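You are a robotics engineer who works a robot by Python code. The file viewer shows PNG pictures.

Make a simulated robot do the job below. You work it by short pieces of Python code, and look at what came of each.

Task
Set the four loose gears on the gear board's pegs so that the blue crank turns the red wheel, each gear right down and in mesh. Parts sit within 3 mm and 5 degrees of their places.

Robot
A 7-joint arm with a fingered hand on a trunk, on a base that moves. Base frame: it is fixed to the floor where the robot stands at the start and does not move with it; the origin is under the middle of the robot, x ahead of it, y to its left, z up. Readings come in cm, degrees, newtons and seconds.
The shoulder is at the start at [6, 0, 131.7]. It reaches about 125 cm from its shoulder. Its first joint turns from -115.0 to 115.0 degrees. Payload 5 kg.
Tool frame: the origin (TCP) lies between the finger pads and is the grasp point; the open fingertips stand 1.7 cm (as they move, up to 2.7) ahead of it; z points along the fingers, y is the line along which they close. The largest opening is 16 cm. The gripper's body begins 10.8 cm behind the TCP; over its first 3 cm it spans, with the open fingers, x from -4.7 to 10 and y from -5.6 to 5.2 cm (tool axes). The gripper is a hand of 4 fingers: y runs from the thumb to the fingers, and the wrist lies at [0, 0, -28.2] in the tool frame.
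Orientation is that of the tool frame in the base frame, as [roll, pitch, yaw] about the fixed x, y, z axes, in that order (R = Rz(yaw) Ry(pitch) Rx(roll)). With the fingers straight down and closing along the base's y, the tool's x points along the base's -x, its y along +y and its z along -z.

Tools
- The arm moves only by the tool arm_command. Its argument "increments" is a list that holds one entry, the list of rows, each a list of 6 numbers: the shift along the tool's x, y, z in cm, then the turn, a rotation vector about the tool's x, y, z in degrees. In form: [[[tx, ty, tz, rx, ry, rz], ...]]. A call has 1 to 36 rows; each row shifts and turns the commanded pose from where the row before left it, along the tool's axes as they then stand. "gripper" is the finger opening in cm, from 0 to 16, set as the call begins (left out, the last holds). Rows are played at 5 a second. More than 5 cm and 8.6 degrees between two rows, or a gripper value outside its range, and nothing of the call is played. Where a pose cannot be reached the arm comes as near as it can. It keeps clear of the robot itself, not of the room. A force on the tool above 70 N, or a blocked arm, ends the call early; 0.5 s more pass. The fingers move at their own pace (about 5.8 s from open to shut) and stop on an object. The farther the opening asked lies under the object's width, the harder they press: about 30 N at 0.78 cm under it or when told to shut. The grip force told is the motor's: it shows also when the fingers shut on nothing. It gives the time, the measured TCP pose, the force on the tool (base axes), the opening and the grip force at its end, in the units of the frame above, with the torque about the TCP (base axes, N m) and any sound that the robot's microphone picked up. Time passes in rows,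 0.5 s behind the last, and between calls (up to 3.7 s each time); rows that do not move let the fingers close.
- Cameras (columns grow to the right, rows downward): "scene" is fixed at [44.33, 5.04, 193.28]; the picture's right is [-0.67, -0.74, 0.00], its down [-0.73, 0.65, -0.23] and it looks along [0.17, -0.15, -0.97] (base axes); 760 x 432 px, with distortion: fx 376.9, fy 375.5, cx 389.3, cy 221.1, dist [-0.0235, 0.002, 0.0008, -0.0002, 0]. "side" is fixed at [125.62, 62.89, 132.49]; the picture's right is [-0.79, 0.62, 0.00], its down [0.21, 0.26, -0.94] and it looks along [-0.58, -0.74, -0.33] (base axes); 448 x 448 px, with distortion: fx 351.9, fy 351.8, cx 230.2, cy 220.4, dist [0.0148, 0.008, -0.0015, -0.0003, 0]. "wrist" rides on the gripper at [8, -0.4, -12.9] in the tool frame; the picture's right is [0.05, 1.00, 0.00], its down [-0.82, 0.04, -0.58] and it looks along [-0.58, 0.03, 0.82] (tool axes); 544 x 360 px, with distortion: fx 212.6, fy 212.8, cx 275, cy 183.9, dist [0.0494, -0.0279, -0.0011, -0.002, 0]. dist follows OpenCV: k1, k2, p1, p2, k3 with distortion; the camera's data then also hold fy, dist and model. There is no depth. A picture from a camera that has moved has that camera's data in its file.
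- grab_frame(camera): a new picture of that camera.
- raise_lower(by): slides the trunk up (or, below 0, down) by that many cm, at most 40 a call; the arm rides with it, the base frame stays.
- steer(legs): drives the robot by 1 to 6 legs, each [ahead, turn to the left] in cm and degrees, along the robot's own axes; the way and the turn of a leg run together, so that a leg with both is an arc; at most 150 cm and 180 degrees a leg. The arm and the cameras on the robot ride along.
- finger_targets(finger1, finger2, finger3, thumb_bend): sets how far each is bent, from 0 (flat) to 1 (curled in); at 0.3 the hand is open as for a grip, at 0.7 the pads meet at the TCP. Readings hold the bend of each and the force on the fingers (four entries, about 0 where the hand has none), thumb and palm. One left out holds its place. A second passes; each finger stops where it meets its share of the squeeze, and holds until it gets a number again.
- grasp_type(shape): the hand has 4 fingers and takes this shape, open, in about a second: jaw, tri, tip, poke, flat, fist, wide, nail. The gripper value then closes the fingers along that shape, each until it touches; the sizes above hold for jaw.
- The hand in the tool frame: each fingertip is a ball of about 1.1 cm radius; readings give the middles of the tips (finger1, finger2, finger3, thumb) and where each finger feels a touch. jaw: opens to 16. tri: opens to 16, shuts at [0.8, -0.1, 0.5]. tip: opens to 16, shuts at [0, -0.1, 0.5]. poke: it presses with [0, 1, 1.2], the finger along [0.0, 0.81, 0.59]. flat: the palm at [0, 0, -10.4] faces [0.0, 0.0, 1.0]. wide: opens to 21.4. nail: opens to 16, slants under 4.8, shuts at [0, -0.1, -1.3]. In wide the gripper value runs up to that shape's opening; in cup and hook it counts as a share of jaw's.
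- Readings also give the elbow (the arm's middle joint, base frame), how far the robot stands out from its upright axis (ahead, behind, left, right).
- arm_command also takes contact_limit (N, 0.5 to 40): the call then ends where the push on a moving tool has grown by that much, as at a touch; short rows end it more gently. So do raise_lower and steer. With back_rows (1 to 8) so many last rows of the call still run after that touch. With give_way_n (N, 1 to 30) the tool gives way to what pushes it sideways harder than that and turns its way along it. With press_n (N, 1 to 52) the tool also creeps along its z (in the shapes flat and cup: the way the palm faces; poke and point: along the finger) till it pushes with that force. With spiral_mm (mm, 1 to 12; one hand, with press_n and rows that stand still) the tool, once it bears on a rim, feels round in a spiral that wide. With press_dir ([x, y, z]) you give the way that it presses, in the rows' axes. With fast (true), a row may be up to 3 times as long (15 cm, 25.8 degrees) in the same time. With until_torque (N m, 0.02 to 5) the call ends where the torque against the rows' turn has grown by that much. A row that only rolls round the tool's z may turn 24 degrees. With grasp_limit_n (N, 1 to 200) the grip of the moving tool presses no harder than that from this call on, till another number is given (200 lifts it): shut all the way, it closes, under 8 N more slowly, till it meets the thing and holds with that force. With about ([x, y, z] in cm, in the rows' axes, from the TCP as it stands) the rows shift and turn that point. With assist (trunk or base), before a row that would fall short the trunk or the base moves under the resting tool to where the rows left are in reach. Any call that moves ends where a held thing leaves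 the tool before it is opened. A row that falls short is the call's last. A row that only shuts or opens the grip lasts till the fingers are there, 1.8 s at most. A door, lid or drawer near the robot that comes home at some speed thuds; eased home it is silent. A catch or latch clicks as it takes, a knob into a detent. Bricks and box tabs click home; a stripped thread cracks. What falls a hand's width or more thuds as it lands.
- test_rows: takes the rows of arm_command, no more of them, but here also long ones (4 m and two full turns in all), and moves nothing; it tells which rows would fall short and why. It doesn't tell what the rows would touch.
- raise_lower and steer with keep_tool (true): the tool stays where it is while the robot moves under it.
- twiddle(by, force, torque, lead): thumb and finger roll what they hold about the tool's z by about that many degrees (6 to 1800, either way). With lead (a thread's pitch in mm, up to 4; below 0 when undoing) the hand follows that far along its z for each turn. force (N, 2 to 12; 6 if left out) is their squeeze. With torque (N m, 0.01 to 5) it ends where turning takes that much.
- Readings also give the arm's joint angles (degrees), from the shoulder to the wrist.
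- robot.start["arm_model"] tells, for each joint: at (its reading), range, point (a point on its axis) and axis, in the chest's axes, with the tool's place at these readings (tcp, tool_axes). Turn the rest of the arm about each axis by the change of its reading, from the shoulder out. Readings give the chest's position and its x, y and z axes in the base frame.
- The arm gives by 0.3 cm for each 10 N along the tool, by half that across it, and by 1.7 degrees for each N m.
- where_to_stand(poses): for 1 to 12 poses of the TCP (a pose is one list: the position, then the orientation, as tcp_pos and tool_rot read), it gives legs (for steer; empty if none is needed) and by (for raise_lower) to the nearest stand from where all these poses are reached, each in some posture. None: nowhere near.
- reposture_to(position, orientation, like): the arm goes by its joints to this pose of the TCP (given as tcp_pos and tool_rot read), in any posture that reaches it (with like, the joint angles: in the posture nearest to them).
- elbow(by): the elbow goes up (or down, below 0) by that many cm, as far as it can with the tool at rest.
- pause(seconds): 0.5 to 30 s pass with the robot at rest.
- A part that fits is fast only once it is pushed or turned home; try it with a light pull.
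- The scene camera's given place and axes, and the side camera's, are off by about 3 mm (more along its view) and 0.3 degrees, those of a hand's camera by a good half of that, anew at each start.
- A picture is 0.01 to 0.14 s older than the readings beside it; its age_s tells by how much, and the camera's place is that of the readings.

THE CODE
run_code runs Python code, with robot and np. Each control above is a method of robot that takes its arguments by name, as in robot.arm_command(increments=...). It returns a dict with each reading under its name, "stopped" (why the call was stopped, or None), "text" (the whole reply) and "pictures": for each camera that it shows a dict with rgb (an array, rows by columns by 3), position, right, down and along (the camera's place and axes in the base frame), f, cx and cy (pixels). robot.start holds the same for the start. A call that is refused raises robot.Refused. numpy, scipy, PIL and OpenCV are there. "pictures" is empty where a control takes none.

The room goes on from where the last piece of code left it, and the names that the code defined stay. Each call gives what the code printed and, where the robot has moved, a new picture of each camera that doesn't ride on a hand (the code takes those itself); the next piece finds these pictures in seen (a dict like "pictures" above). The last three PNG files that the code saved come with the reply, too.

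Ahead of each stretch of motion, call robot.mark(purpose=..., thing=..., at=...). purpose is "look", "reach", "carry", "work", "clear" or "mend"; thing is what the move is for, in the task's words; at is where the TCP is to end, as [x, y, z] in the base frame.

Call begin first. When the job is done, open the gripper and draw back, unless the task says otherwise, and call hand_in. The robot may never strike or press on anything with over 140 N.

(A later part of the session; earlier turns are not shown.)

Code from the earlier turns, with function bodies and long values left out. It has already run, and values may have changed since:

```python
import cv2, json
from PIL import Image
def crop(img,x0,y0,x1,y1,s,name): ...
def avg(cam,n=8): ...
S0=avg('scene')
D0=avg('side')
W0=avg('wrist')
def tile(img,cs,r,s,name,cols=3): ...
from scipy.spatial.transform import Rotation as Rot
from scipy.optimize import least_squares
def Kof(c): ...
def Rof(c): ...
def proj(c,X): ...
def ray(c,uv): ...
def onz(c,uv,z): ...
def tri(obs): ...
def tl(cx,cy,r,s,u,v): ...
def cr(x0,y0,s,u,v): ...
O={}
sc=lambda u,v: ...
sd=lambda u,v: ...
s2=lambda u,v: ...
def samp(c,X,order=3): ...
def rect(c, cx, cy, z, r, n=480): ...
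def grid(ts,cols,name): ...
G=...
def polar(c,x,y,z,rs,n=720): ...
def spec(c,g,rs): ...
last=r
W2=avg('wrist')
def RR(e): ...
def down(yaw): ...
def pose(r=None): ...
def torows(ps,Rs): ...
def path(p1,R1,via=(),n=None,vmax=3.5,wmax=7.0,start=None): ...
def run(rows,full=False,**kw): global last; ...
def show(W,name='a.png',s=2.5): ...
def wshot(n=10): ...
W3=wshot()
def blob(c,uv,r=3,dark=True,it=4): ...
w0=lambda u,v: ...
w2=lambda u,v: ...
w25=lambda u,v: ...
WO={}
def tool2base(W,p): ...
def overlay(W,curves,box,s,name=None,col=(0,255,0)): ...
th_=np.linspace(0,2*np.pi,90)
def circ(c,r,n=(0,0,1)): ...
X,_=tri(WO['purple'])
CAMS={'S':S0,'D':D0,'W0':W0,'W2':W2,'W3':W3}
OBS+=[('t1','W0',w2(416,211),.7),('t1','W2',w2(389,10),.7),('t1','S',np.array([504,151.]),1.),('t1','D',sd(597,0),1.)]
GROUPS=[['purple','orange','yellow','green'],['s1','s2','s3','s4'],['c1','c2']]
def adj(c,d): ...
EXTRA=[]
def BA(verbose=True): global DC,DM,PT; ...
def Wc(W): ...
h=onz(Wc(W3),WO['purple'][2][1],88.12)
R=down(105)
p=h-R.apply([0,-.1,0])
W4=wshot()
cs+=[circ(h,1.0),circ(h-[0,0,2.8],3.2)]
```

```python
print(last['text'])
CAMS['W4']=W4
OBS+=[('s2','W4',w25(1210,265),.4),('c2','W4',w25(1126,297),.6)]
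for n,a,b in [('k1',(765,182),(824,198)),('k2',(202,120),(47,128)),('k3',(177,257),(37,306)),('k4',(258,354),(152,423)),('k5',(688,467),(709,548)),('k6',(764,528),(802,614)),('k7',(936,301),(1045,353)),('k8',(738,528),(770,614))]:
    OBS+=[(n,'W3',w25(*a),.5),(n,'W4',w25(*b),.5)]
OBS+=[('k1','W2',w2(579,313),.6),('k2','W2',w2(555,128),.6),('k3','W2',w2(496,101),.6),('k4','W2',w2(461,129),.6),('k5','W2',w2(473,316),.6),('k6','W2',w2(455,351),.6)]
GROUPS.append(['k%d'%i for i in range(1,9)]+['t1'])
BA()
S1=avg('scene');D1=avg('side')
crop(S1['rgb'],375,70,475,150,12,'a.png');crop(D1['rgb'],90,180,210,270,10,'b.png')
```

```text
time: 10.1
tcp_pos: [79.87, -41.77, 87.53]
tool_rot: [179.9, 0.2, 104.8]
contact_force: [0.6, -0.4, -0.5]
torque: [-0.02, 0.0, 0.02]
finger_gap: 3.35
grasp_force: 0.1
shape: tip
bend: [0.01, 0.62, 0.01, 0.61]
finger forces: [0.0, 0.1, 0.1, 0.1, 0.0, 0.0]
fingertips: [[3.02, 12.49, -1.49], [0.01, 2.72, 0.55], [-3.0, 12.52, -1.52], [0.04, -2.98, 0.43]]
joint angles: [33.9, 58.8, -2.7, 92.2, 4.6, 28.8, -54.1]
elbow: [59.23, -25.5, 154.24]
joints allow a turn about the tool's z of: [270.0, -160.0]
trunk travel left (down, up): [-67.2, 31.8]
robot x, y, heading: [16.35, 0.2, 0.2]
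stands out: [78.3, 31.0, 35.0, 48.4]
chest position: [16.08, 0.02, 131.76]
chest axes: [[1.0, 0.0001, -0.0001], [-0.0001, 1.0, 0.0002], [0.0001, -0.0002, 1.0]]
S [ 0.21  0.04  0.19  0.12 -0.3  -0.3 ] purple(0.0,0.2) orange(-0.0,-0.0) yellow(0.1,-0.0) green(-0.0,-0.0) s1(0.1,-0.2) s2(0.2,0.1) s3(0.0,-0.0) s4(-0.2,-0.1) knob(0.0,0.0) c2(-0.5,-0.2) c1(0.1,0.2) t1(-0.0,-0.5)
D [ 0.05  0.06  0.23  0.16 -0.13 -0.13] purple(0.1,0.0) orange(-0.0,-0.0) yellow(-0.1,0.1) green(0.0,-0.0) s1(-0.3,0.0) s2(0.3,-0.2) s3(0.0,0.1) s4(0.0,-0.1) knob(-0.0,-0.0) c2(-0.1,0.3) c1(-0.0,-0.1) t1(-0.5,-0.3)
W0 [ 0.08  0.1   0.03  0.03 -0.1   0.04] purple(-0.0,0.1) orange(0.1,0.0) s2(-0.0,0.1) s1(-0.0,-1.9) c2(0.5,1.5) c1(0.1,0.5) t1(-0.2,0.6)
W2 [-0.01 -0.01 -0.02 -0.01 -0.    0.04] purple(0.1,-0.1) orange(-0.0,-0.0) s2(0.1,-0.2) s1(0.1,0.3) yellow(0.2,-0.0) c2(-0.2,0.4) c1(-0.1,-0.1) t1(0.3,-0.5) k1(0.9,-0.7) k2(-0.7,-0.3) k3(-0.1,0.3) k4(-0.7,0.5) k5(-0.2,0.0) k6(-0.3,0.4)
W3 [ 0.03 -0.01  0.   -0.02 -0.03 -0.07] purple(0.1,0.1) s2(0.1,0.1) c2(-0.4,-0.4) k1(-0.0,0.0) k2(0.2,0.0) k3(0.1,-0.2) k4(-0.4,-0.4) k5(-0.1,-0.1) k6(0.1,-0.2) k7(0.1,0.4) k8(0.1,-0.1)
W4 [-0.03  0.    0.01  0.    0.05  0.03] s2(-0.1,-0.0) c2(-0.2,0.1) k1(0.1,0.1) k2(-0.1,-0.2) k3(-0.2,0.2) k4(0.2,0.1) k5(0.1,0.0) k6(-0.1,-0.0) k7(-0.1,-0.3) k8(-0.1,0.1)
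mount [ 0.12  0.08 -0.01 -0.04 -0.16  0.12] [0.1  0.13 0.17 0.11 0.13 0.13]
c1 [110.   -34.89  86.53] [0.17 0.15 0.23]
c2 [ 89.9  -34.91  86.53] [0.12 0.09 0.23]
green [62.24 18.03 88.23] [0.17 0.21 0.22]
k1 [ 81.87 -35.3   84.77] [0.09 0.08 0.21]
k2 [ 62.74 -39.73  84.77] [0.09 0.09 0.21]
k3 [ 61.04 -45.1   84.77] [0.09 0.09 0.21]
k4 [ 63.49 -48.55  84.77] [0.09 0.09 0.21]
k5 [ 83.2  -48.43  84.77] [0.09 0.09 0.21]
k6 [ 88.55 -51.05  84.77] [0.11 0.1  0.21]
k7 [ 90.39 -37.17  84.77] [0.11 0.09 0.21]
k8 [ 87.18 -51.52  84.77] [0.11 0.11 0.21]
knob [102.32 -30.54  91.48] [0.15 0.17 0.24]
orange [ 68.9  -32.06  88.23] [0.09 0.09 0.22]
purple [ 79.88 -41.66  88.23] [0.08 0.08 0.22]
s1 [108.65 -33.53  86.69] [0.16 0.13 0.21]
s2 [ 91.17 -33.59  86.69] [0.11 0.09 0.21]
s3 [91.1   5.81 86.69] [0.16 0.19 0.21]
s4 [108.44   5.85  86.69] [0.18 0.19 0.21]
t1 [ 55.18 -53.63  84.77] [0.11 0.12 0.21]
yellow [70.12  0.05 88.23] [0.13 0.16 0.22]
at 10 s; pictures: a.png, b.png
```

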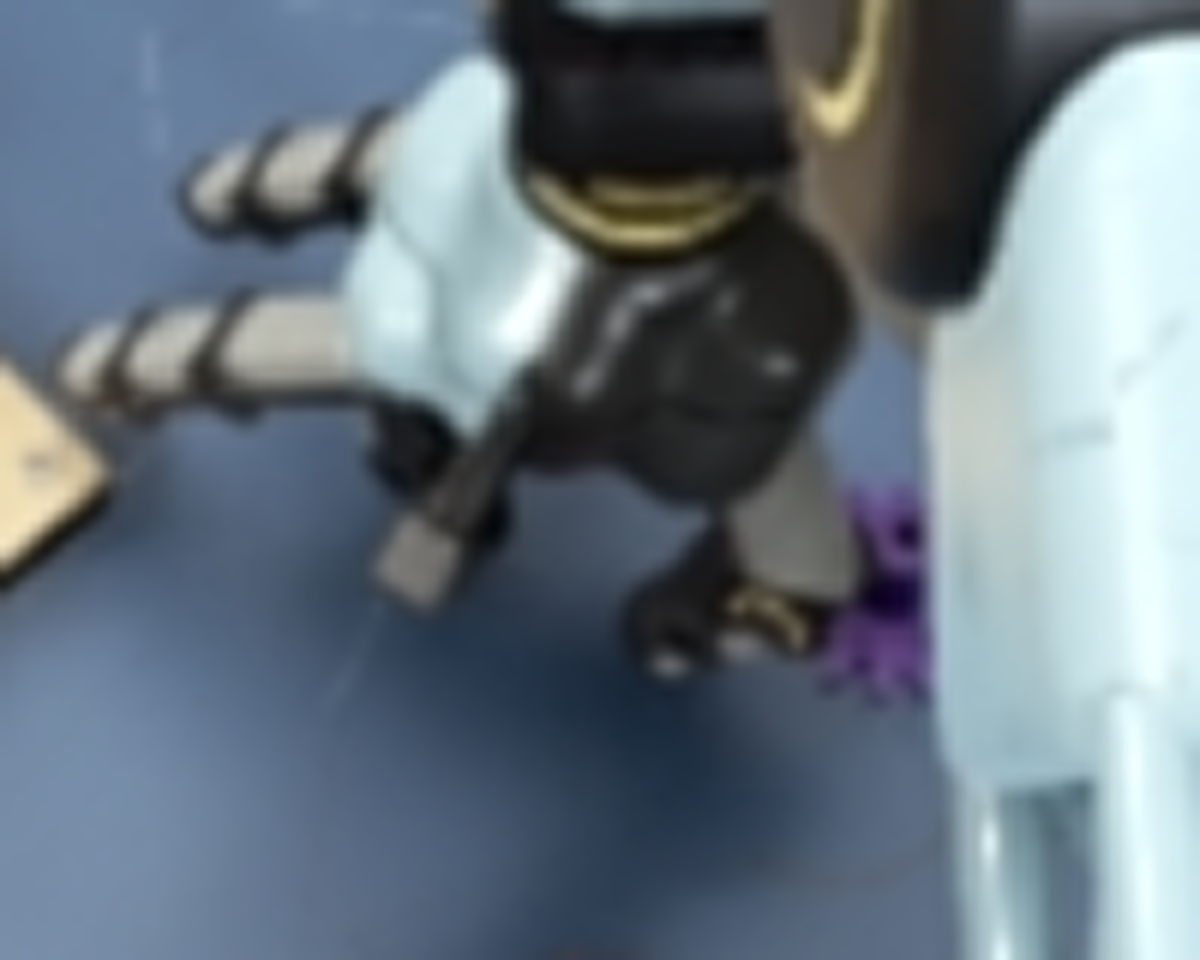

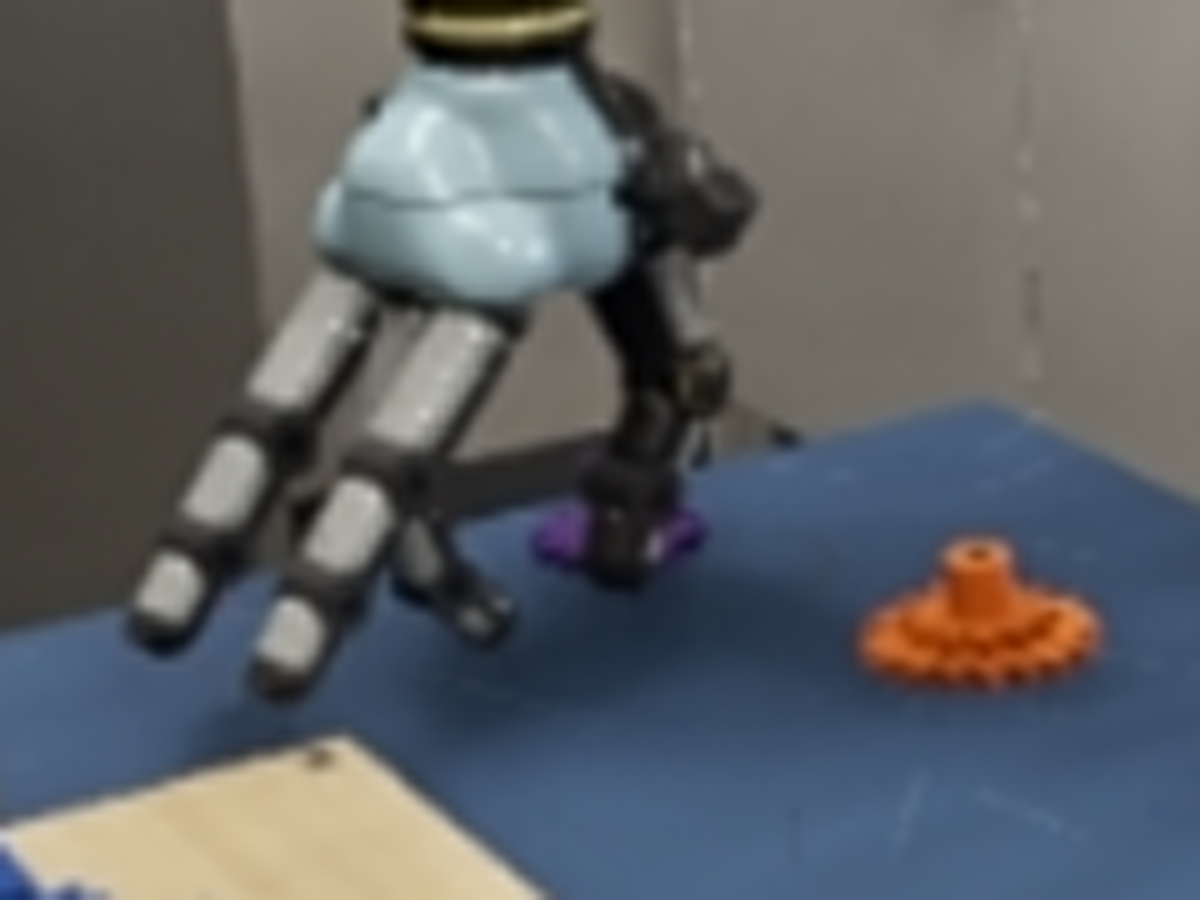

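```python
Sc=lambda S:adj(S,DC['S']); Dc=lambda D:adj(D,DC['D'])
h=onz(Sc(S1),blob(S1,cr(375,70,12,905,533),1.8),88.23);print(h,proj(Dc(D1),h-[0,0,2.8]),cr(90,180,10,620,533))
R=down(105);p=h-R.apply([0,-.1,0]);p[2]=92.0
robot.mark(purpose='mend',thing='purple gear',at=[float(p[0]),float(p[1]),88.1])
p0,_=pose()
r=run(path(p,R,via=[[p0[0],p0[1],94],[p[0],p[1],94]],n=8),gripper=4.4)
W5=wshot();show(W5,'b.png')
overlay(Wc(W5),[circ(h,1.0),circ(h-[0,0,2.8],3.2)],(190,80,360,200),8,'a.png');
```

```text
[ 74.27 -48.19  88.23] [[151.27 232.41]] [151.55 232.85]
{'time': 12.0, 'tcp_pos': [74.29, -48.08, 91.94], 'tool_rot': [-179.9, -0.1, 104.9], 'contact_force': [-0.2, -0.5, 0.2], 'torque': [0.01, -0.02, -0.01], 'finger_gap': 4.3, 'grasp_force': 0.1, 'finger forces': [0.0, 0.0, 0.1, 0.0, 0.1, 0.0], 'fingertips': [[3.02, 12.49, -1.49], [0.05, 3.21, 0.72], [-3.0, 12.52, -1.52], [0.02, -3.49, 0.46]], 'joint angles': [41.3, 54.6, -2.0, 93.8, 3.1, 31.7, -59.9], 'stopped': None}
at 12 s; pictures: scene, side, b.png, a.png
```

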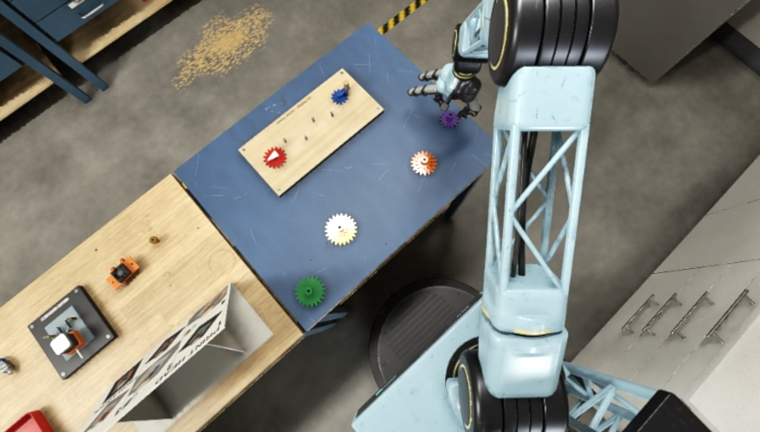

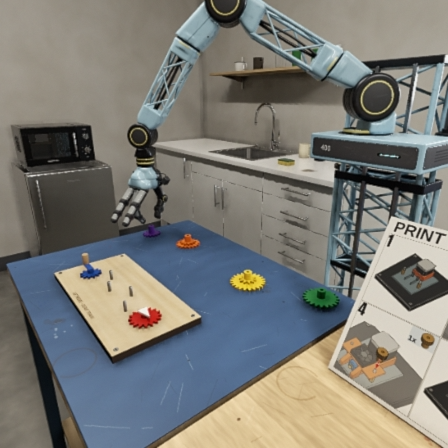

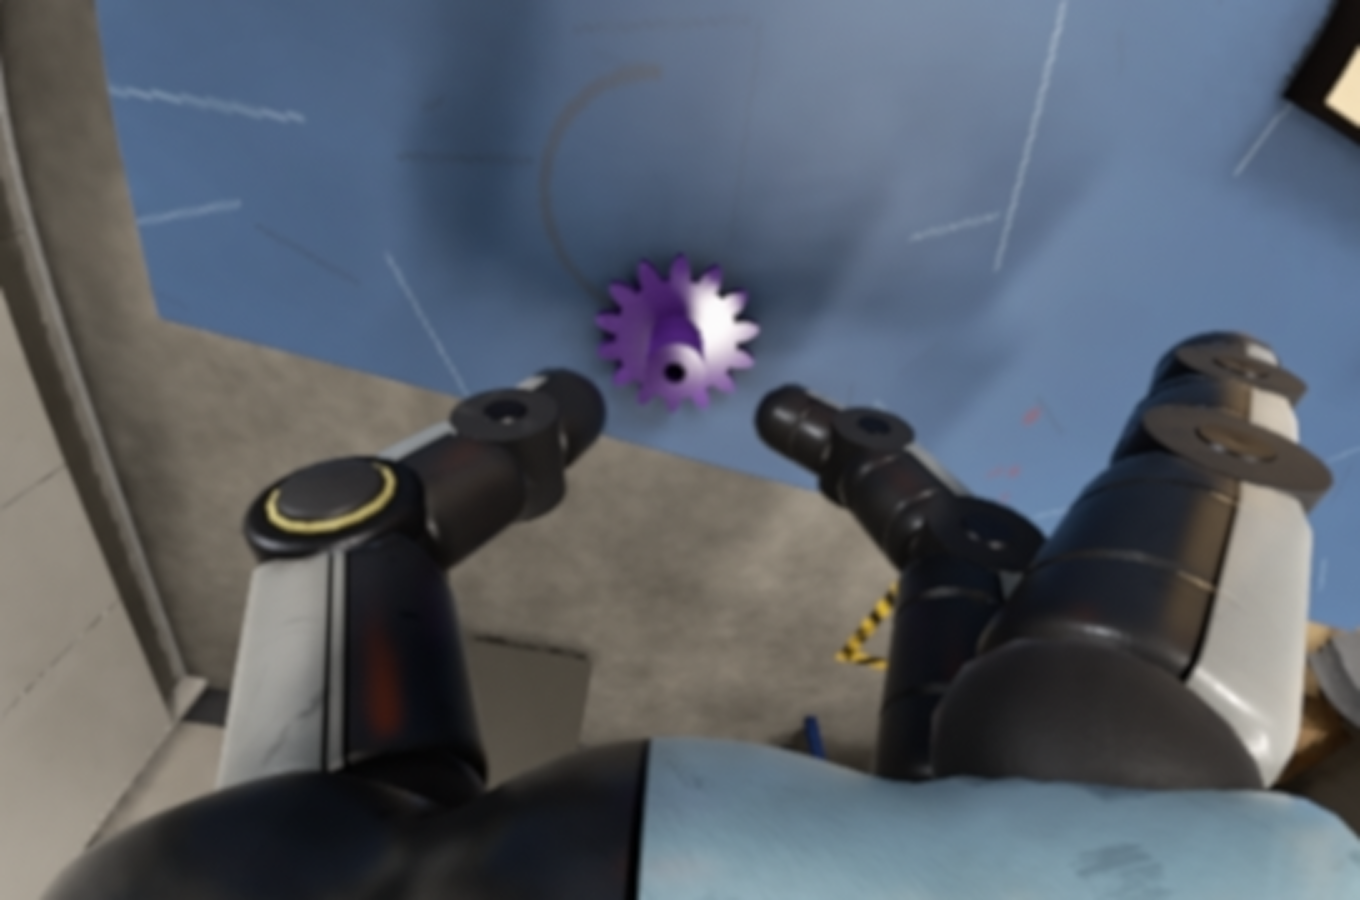

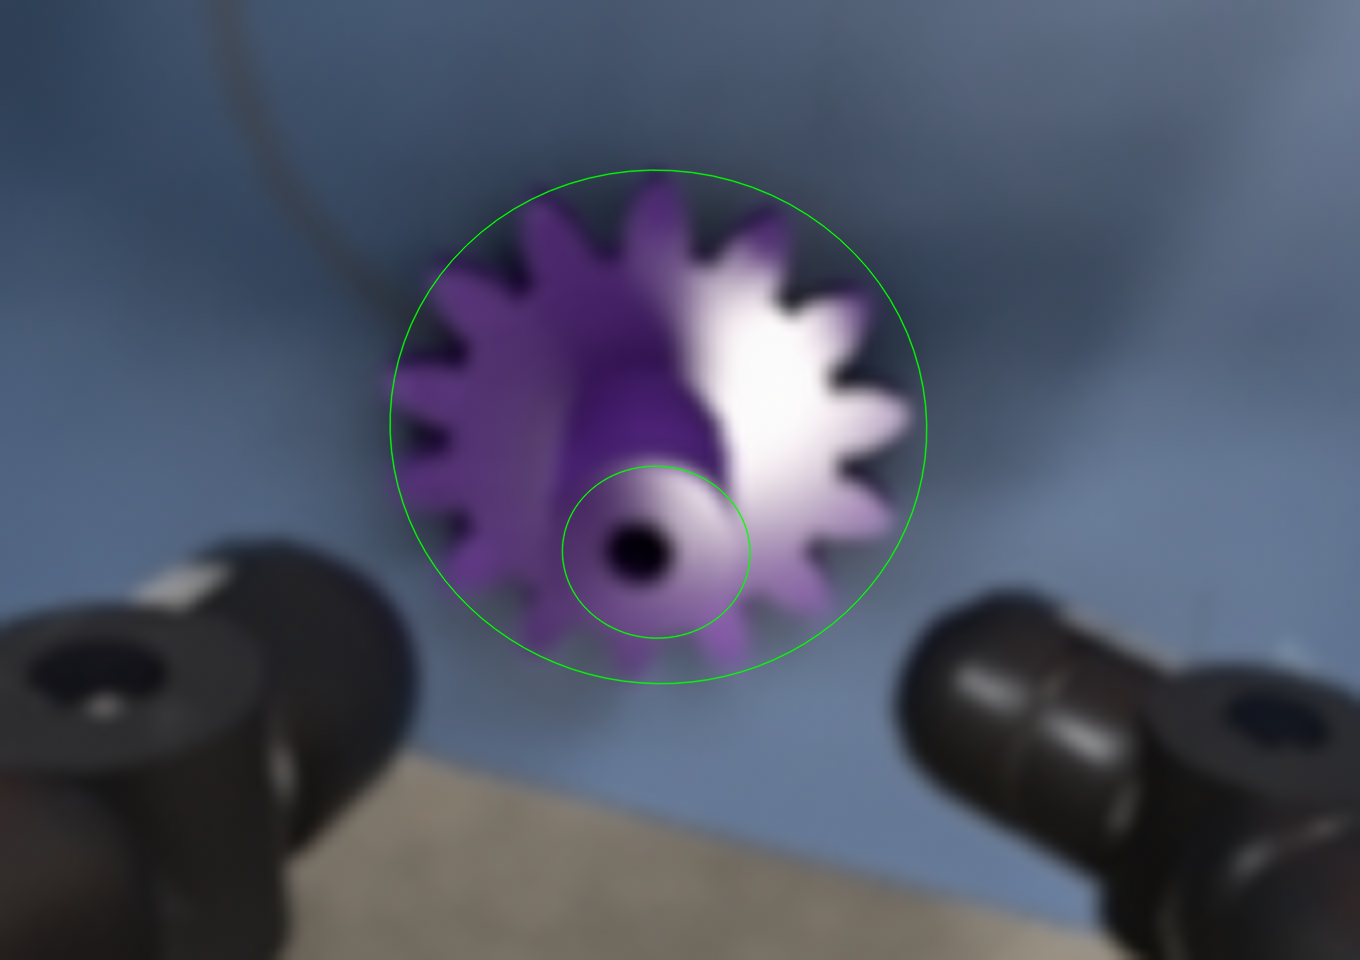

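```python
S2=avg('scene');D2=avg('side')
CAMS['W5']=W5
uv=blob(W5,cr(190,80,8,638,552),5)
OBS+=[('purple2','W5',cr(190,80,8,640,552),.4),('purple2','S',blob(S2,cr(375,70,12,905,533),1.8),.3)]
GROUPS[0].append('purple2')
OBS+=[('k3','W5',w25(304,119),.5),('k4','W5',w25(387,254),.5),('k7','W5',w25(1236,175),.5),('k8','W5',w25(1005,497),2),('t1','W5',w25(159,319),.6),('c2','W5',w25(1325,103),.6)]
OBS=[o for o in OBS if not(o[0]=='k8' and o[1]=='W5')]
BA(False);h=PT['purple2'];print(h,DM,DC['W5'])
R=down(105);p=h-R.apply([0,-.1,0]);p[2]=h[2]-.25
robot.mark(purpose='reach',thing='purple gear',at=p.tolist())
r=run(path(p,R,n=5),gripper=3.8)
W6=wshot()
overlay(Wc(W6),[circ(h,1.0),circ(h-[0,0,2.8],3.2)],(190,100,360,220),8,'a.png');
```

```text
[ 74.09 -48.16  88.18] [ 0.07  0.06 -0.05 -0.09 -0.22  0.09] [ 0.02 -0.   -0.07 -0.03 -0.03 -0.03]
{'time': 13.4, 'tcp_pos': [74.17, -48.28, 88.28], 'tool_rot': [-179.9, 0.0, 104.9], 'contact_force': [-0.1, -1.1, 0.2], 'torque': [0.02, -0.03, 0.03], 'finger_gap': 3.59, 'grasp_force': 0.1, 'finger forces': [0.0, 0.1, 0.1, 0.0, 0.0, 0.0], 'fingertips': [[3.02, 12.49, -1.49], [0.06, 2.94, 0.7], [-3.0, 12.52, -1.52], [-0.03, -3.21, 0.45]], 'joint angles': [41.1, 58.3, -2.3, 92.5, 4.0, 29.3, -60.6], 'stopped': None}
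at 13 s; pictures: scene, side, a.png
```

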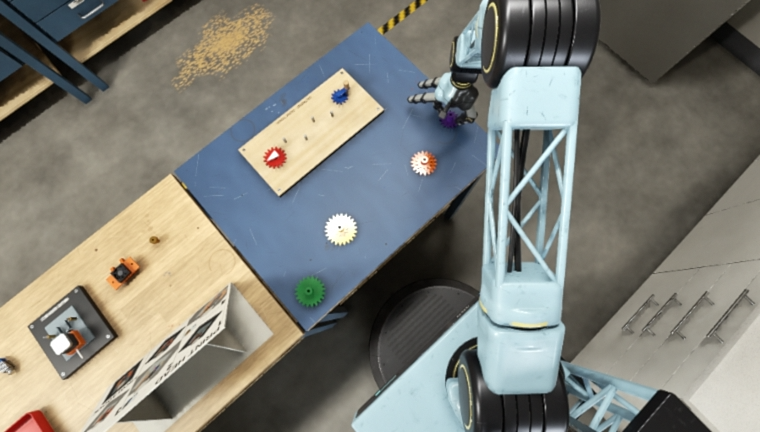

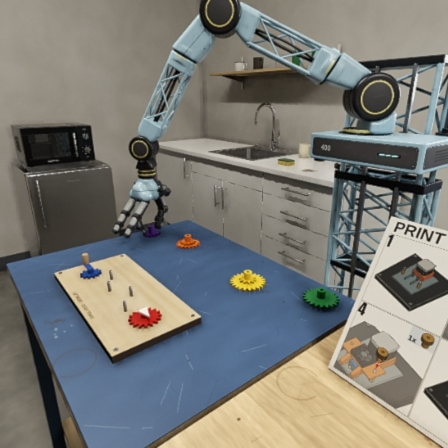

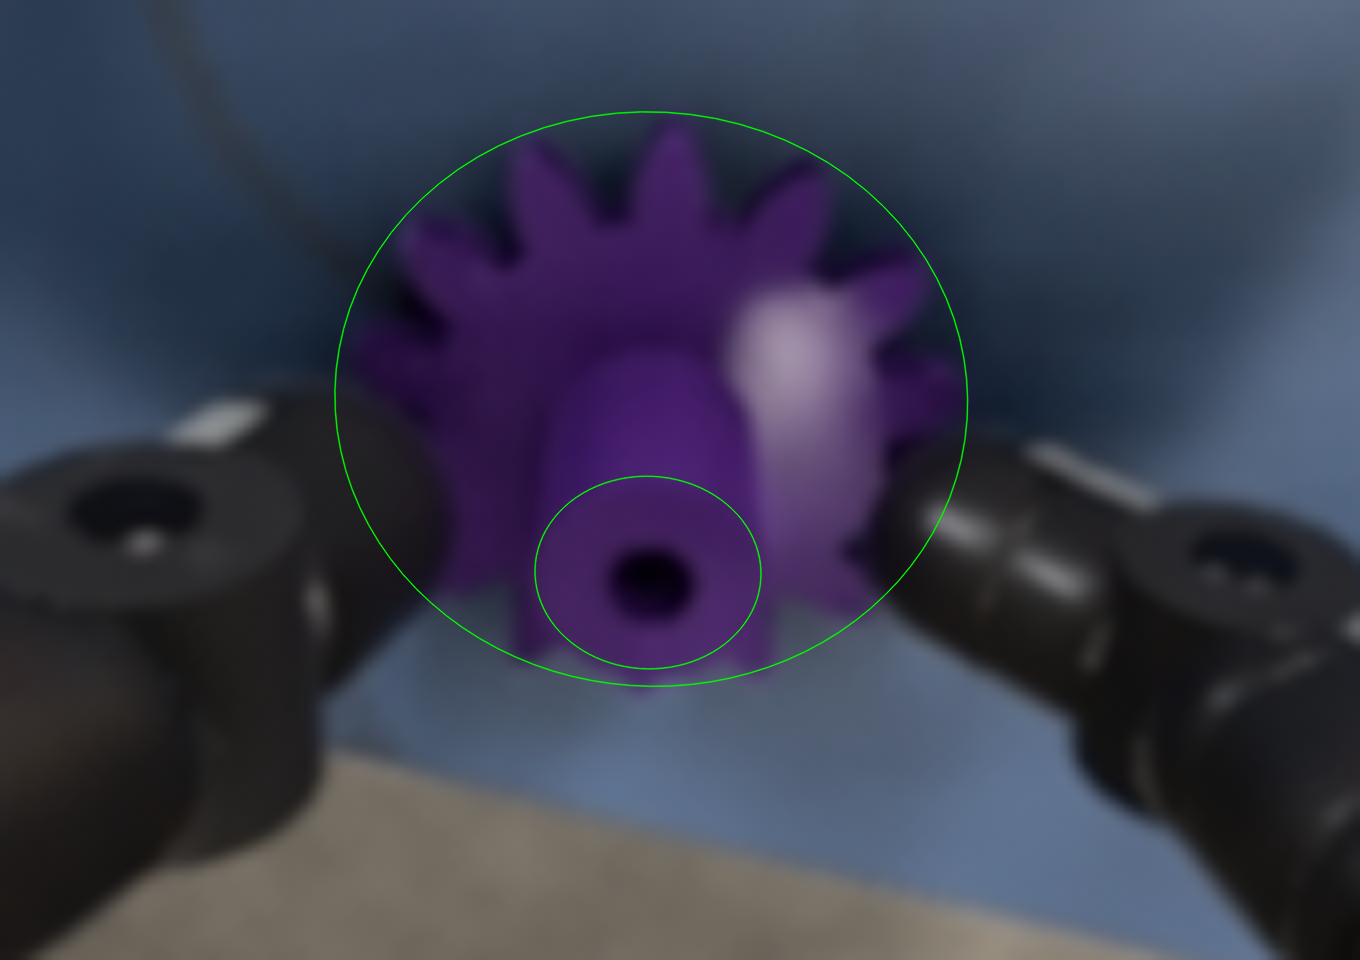

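```python
for W in (W3,W4,W5,W6):
    print(W['R'].inv().apply(W['position']-W['tcp']),W['R'].inv().apply(Rof(W)).round(4).tolist(),W['age_s'])
g=robot.grab_frame(camera='wrist');print(g['text'],g['taken'],g['pictures']['wrist']['position'],W6['position'])
uv=cr(190,100,8,652,586)
hh=onz(Wc(W6),uv,88.18);print(hh,W6['R'].inv().apply(hh-W6['tcp']))
print(robot.test_rows(increments=[[[0,0,0,0,0,0]]])['text'])
print([tool2base(W6,t) for t in last['fingertips']])
```

```text
[  8.07  -0.47 -12.82] [[0.0516, 0.9987, -0.0003], [-0.8165, 0.0421, -0.5757], [-0.575, 0.03, 0.8176]] 0.086
[  8.18  -0.28 -12.89] [[0.0504, 0.9987, -0.0005], [-0.8157, 0.0409, -0.5771], [-0.5763, 0.0295, 0.8167]] 0.084
[  8.01  -0.35 -12.8 ] [[0.0496, 0.9988, -0.0017], [-0.8147, 0.0395, -0.5785], [-0.5777, 0.0301, 0.8157]] 0.09
[  8.12  -0.26 -12.65] [[0.0486, 0.9988, -0.0014], [-0.8153, 0.0389, -0.5778], [-0.577, 0.0293, 0.8162]] 0.085
taken  [ 71.85 -40.49 100.93] [ 71.85 -40.49 100.93]
[ 74.16 -48.25  88.18] [ 0.03 -0.    0.1 ]
every row is in reach
fingertips at the last pose, as now bent (base frame): [[85.6, -42.0, 89.7], [77.1, -47.4, 87.4], [87.1, -47.8, 89.7], [71.2, -49.0, 87.6]]
[array([ 85.47, -42.15,  89.75]), array([ 76.99, -47.47,  87.57]), array([ 87.04, -47.96,  89.78]), array([ 71.07, -49.13,  87.84])]
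at 13 s; pictures: scene, side
```

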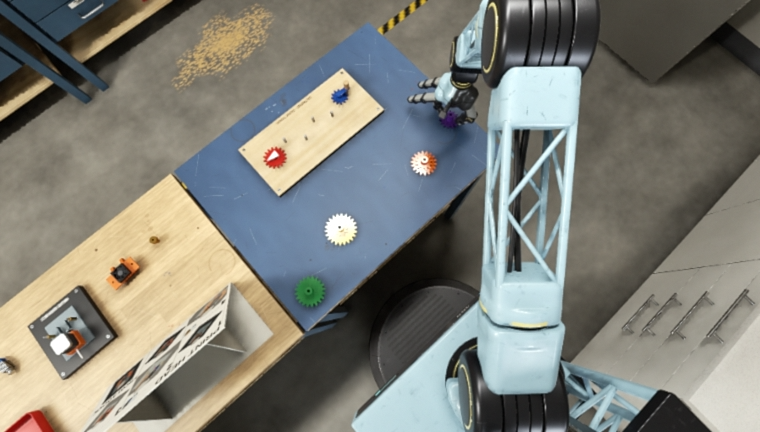

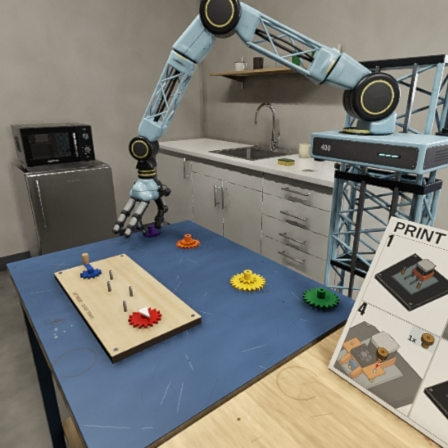

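```python
MP=np.array([8.04,-.38,-12.87]);MR=np.array([[0.0503,0.9987,-0.0009],[-0.8156,0.0406,-0.5772],[-0.5764,0.0298,0.8166]])
TC0=dict(W6);TC0['position']=MP;TC0['right'],TC0['down'],TC0['along']=MR
def Wt(W):
    c=adj(TC0,DM);c['rgb']=W['rgb'];return c
def campose(W):
    R=Rot.from_matrix(Rof(W).T@Rof(TC0));return W['position']-R.apply(MP),R
Z=[0,0,0,0,0,0]
r=run([[0,0,.12,0,0,0],Z,Z,Z,Z,Z],full=True,gripper=0,grasp_limit_n=20)
W7=wshot()
overlay(Wc(W7),[circ(hh,1.0),circ(hh-[0,0,2.8],3.2)],(190,100,360,220),8,'a.png');
```

```text
time: 15.1
tcp_pos: [74.34, -48.11, 87.89]
tool_rot: [-179.8, 0.0, 104.9]
contact_force: [-1.0, 0.0, -0.5]
mean force: [-0.12, -0.01, 0.19]
torque: [0.0, 0.0, 0.01]
finger_gap: 1.62
grasp_force: 19.9
shape: tip
bend: [0.12, 0.66, 0.12, 0.66]
finger forces: [0.0, 17.7, 0.0, 0.0, 17.8, 0.0]
fingertips: [[3.02, 11.22, -0.55], [-0.02, 1.9, 0.52], [-3.01, 11.26, -0.49], [0.04, -1.83, 0.31]]
touch: [-, [-0.08, 1.08, 0.49], -, [-0.09, -0.85, 0.39]]
joint angles: [41.1, 58.4, -2.3, 92.5, 3.9, 29.2, -60.6]
elbow: [55.82, -29.89, 154.21]
joints allow a turn about the tool's z of: [280.0, -160.0]
trunk travel left (down, up): [-67.2, 31.8]
robot x, y, heading: [16.35, 0.2, 0.2]
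stands out: [71.4, 31.0, 35.0, 55.1]
chest position: [16.3, -0.13, 131.85]
chest axes: [[1.0, 0.0001, -0.0001], [-0.0001, 1.0, 0.0002], [0.0001, -0.0002, 1.0]]
at 15 s; pictures: scene, side, a.png
```

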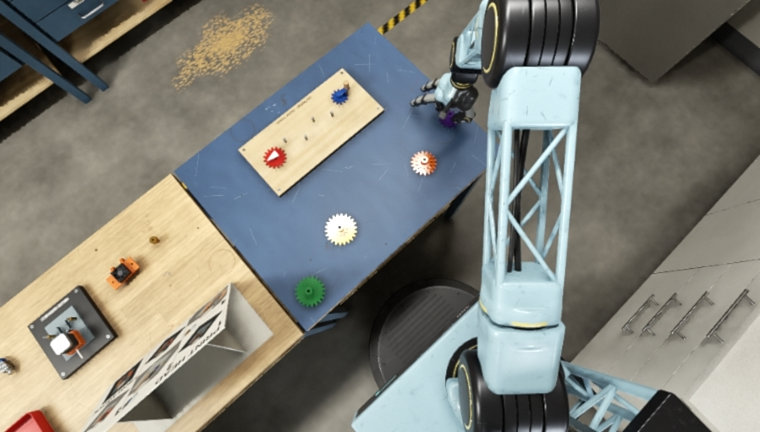

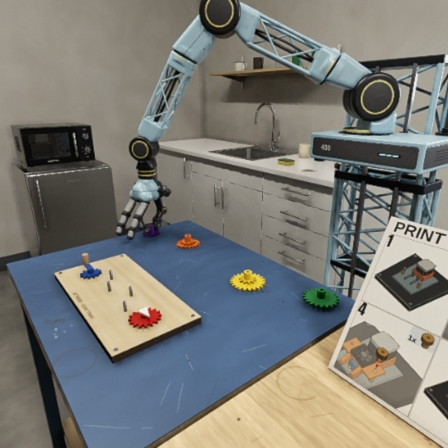

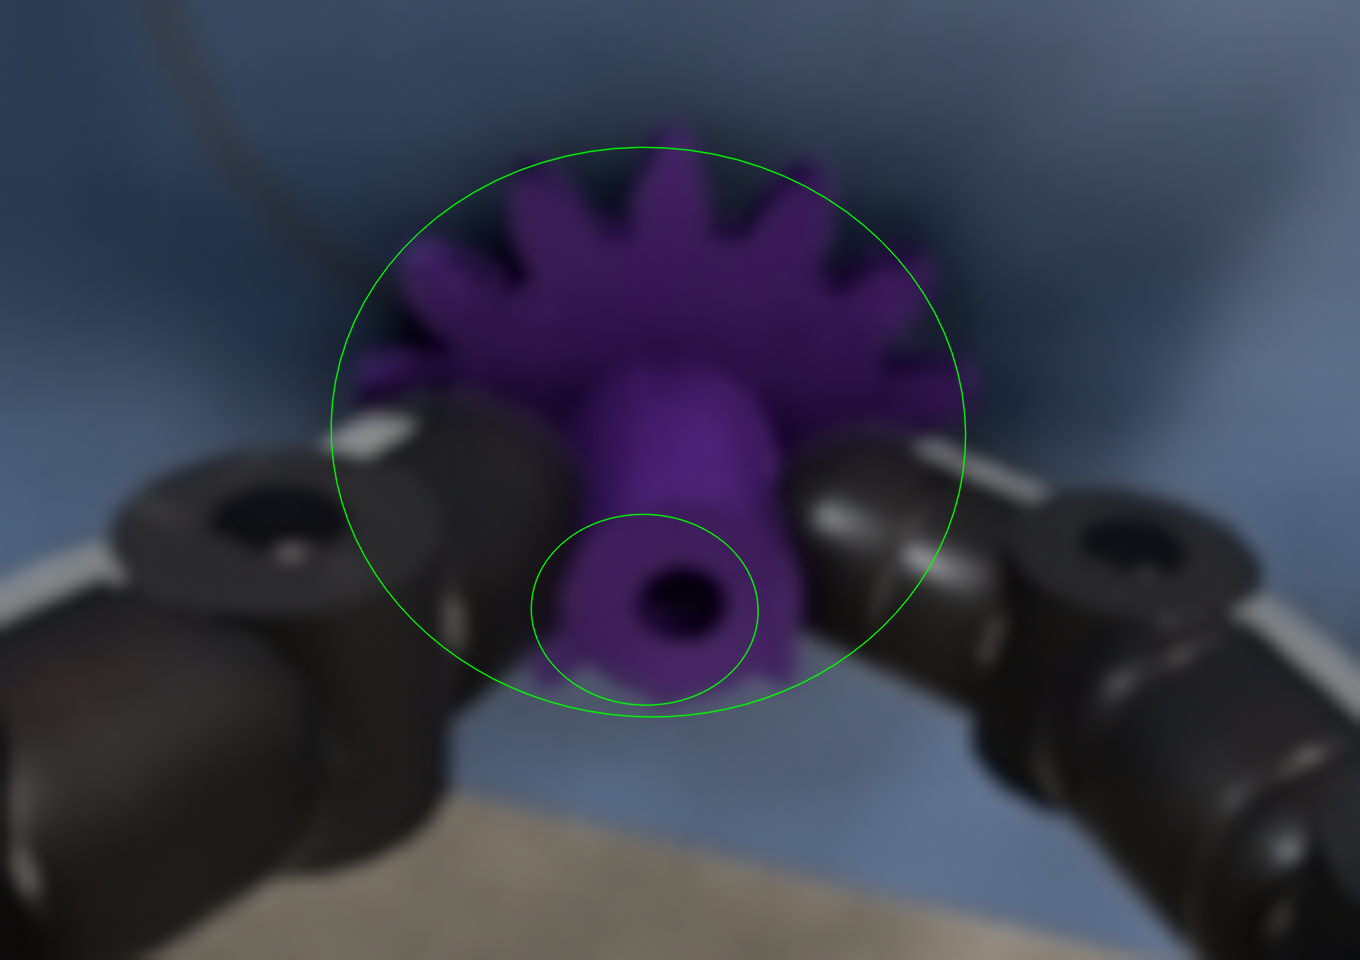

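```python
for k in ['p1','p2','p3','p4']:
    for e in 'bt': print(k+e,tri([(Sc(S0),O[k+e][0]),(Dc(D0),O[k+e][1])]))
PEG={k:(tri([(Sc(S0),O[k+'b'][0]),(Dc(D0),O[k+'b'][1])])[0]+tri([(Sc(S0),O[k+'t'][0]),(Dc(D0),O[k+'t'][1])])[0])[:2]/2 for k in ['p1','p2','p3','p4']}
def best(W):
    p,R=campose(W);return (p+W['tcp'])/2,Rot.concatenate([R,W['R']]).mean()
R=down(100);p=np.r_[PEG['p4'],94.2]-R.apply([4,0,0])
robot.mark(purpose='carry',thing='purple gear',at=[*PEG['p4'].tolist(),89.7])
st=best(W7);p0=st[0]
r=run(path(p,R,via=[[p0[0],p0[1],101],[p[0]-5,p[1]-9,101]],n=20,start=st))
W8=wshot();show(W8,'b.png')
overlay(Wc(W8),[circ([*PEG[k],z],.3) for k in PEG for z in (86.55,89.05)],(180,30,380,220),6,'a.png');
```

```text
p1b (array([ 98.96, -21.31,  86.58]), [array([-0.04, -0.24]), array([0.27, 0.11])])
p1t (array([ 98.94, -21.37,  89.07]), [array([-0.02, -0.13]), array([0.14, 0.06])])
p2b (array([101.46, -15.96,  86.42]), [array([-0.06, -0.39]), array([0.45, 0.19])])
p2t (array([101.4 , -16.06,  88.96]), [array([-0.04, -0.23]), array([0.26, 0.11])])
p3b (array([ 98.18, -10.41,  86.52]), [array([-0.04, -0.28]), array([0.33, 0.13])])
p3t (array([ 98.17, -10.59,  88.94]), [array([-0.02, -0.11]), array([0.13, 0.05])])
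p4b (array([101.91,  -5.16,  86.52]), [array([-0.03, -0.18]), array([0.24, 0.09])])
p4t (array([101.86,  -5.31,  89.  ]), [array([0.01, 0.08]), array([-0.1 , -0.04])])
{'time': 19.7, 'tcp_pos': [102.41, -9.19, 94.53], 'tool_rot': [179.6, -0.2, 100.0], 'contact_force': [-0.2, -0.5, -1.0], 'torque': [0.01, 0.01, -0.01], 'finger_gap': 1.62, 'grasp_force': 20.6, 'finger forces': [0.0, 17.7, 0.1, 0.1, 17.8, 0.0], 'fingertips': [[3.02, 9.93, 0.28], [-0.02, 1.9, 0.52], [-2.97, 9.97, 0.29], [0.04, -1.83, 0.31]], 'joint angles': [3.1, 60.3, -6.0, 75.8, 7.9, 43.9, -21.7], 'stopped': None}
at 20 s; pictures: scene, side, b.png, a.png
```

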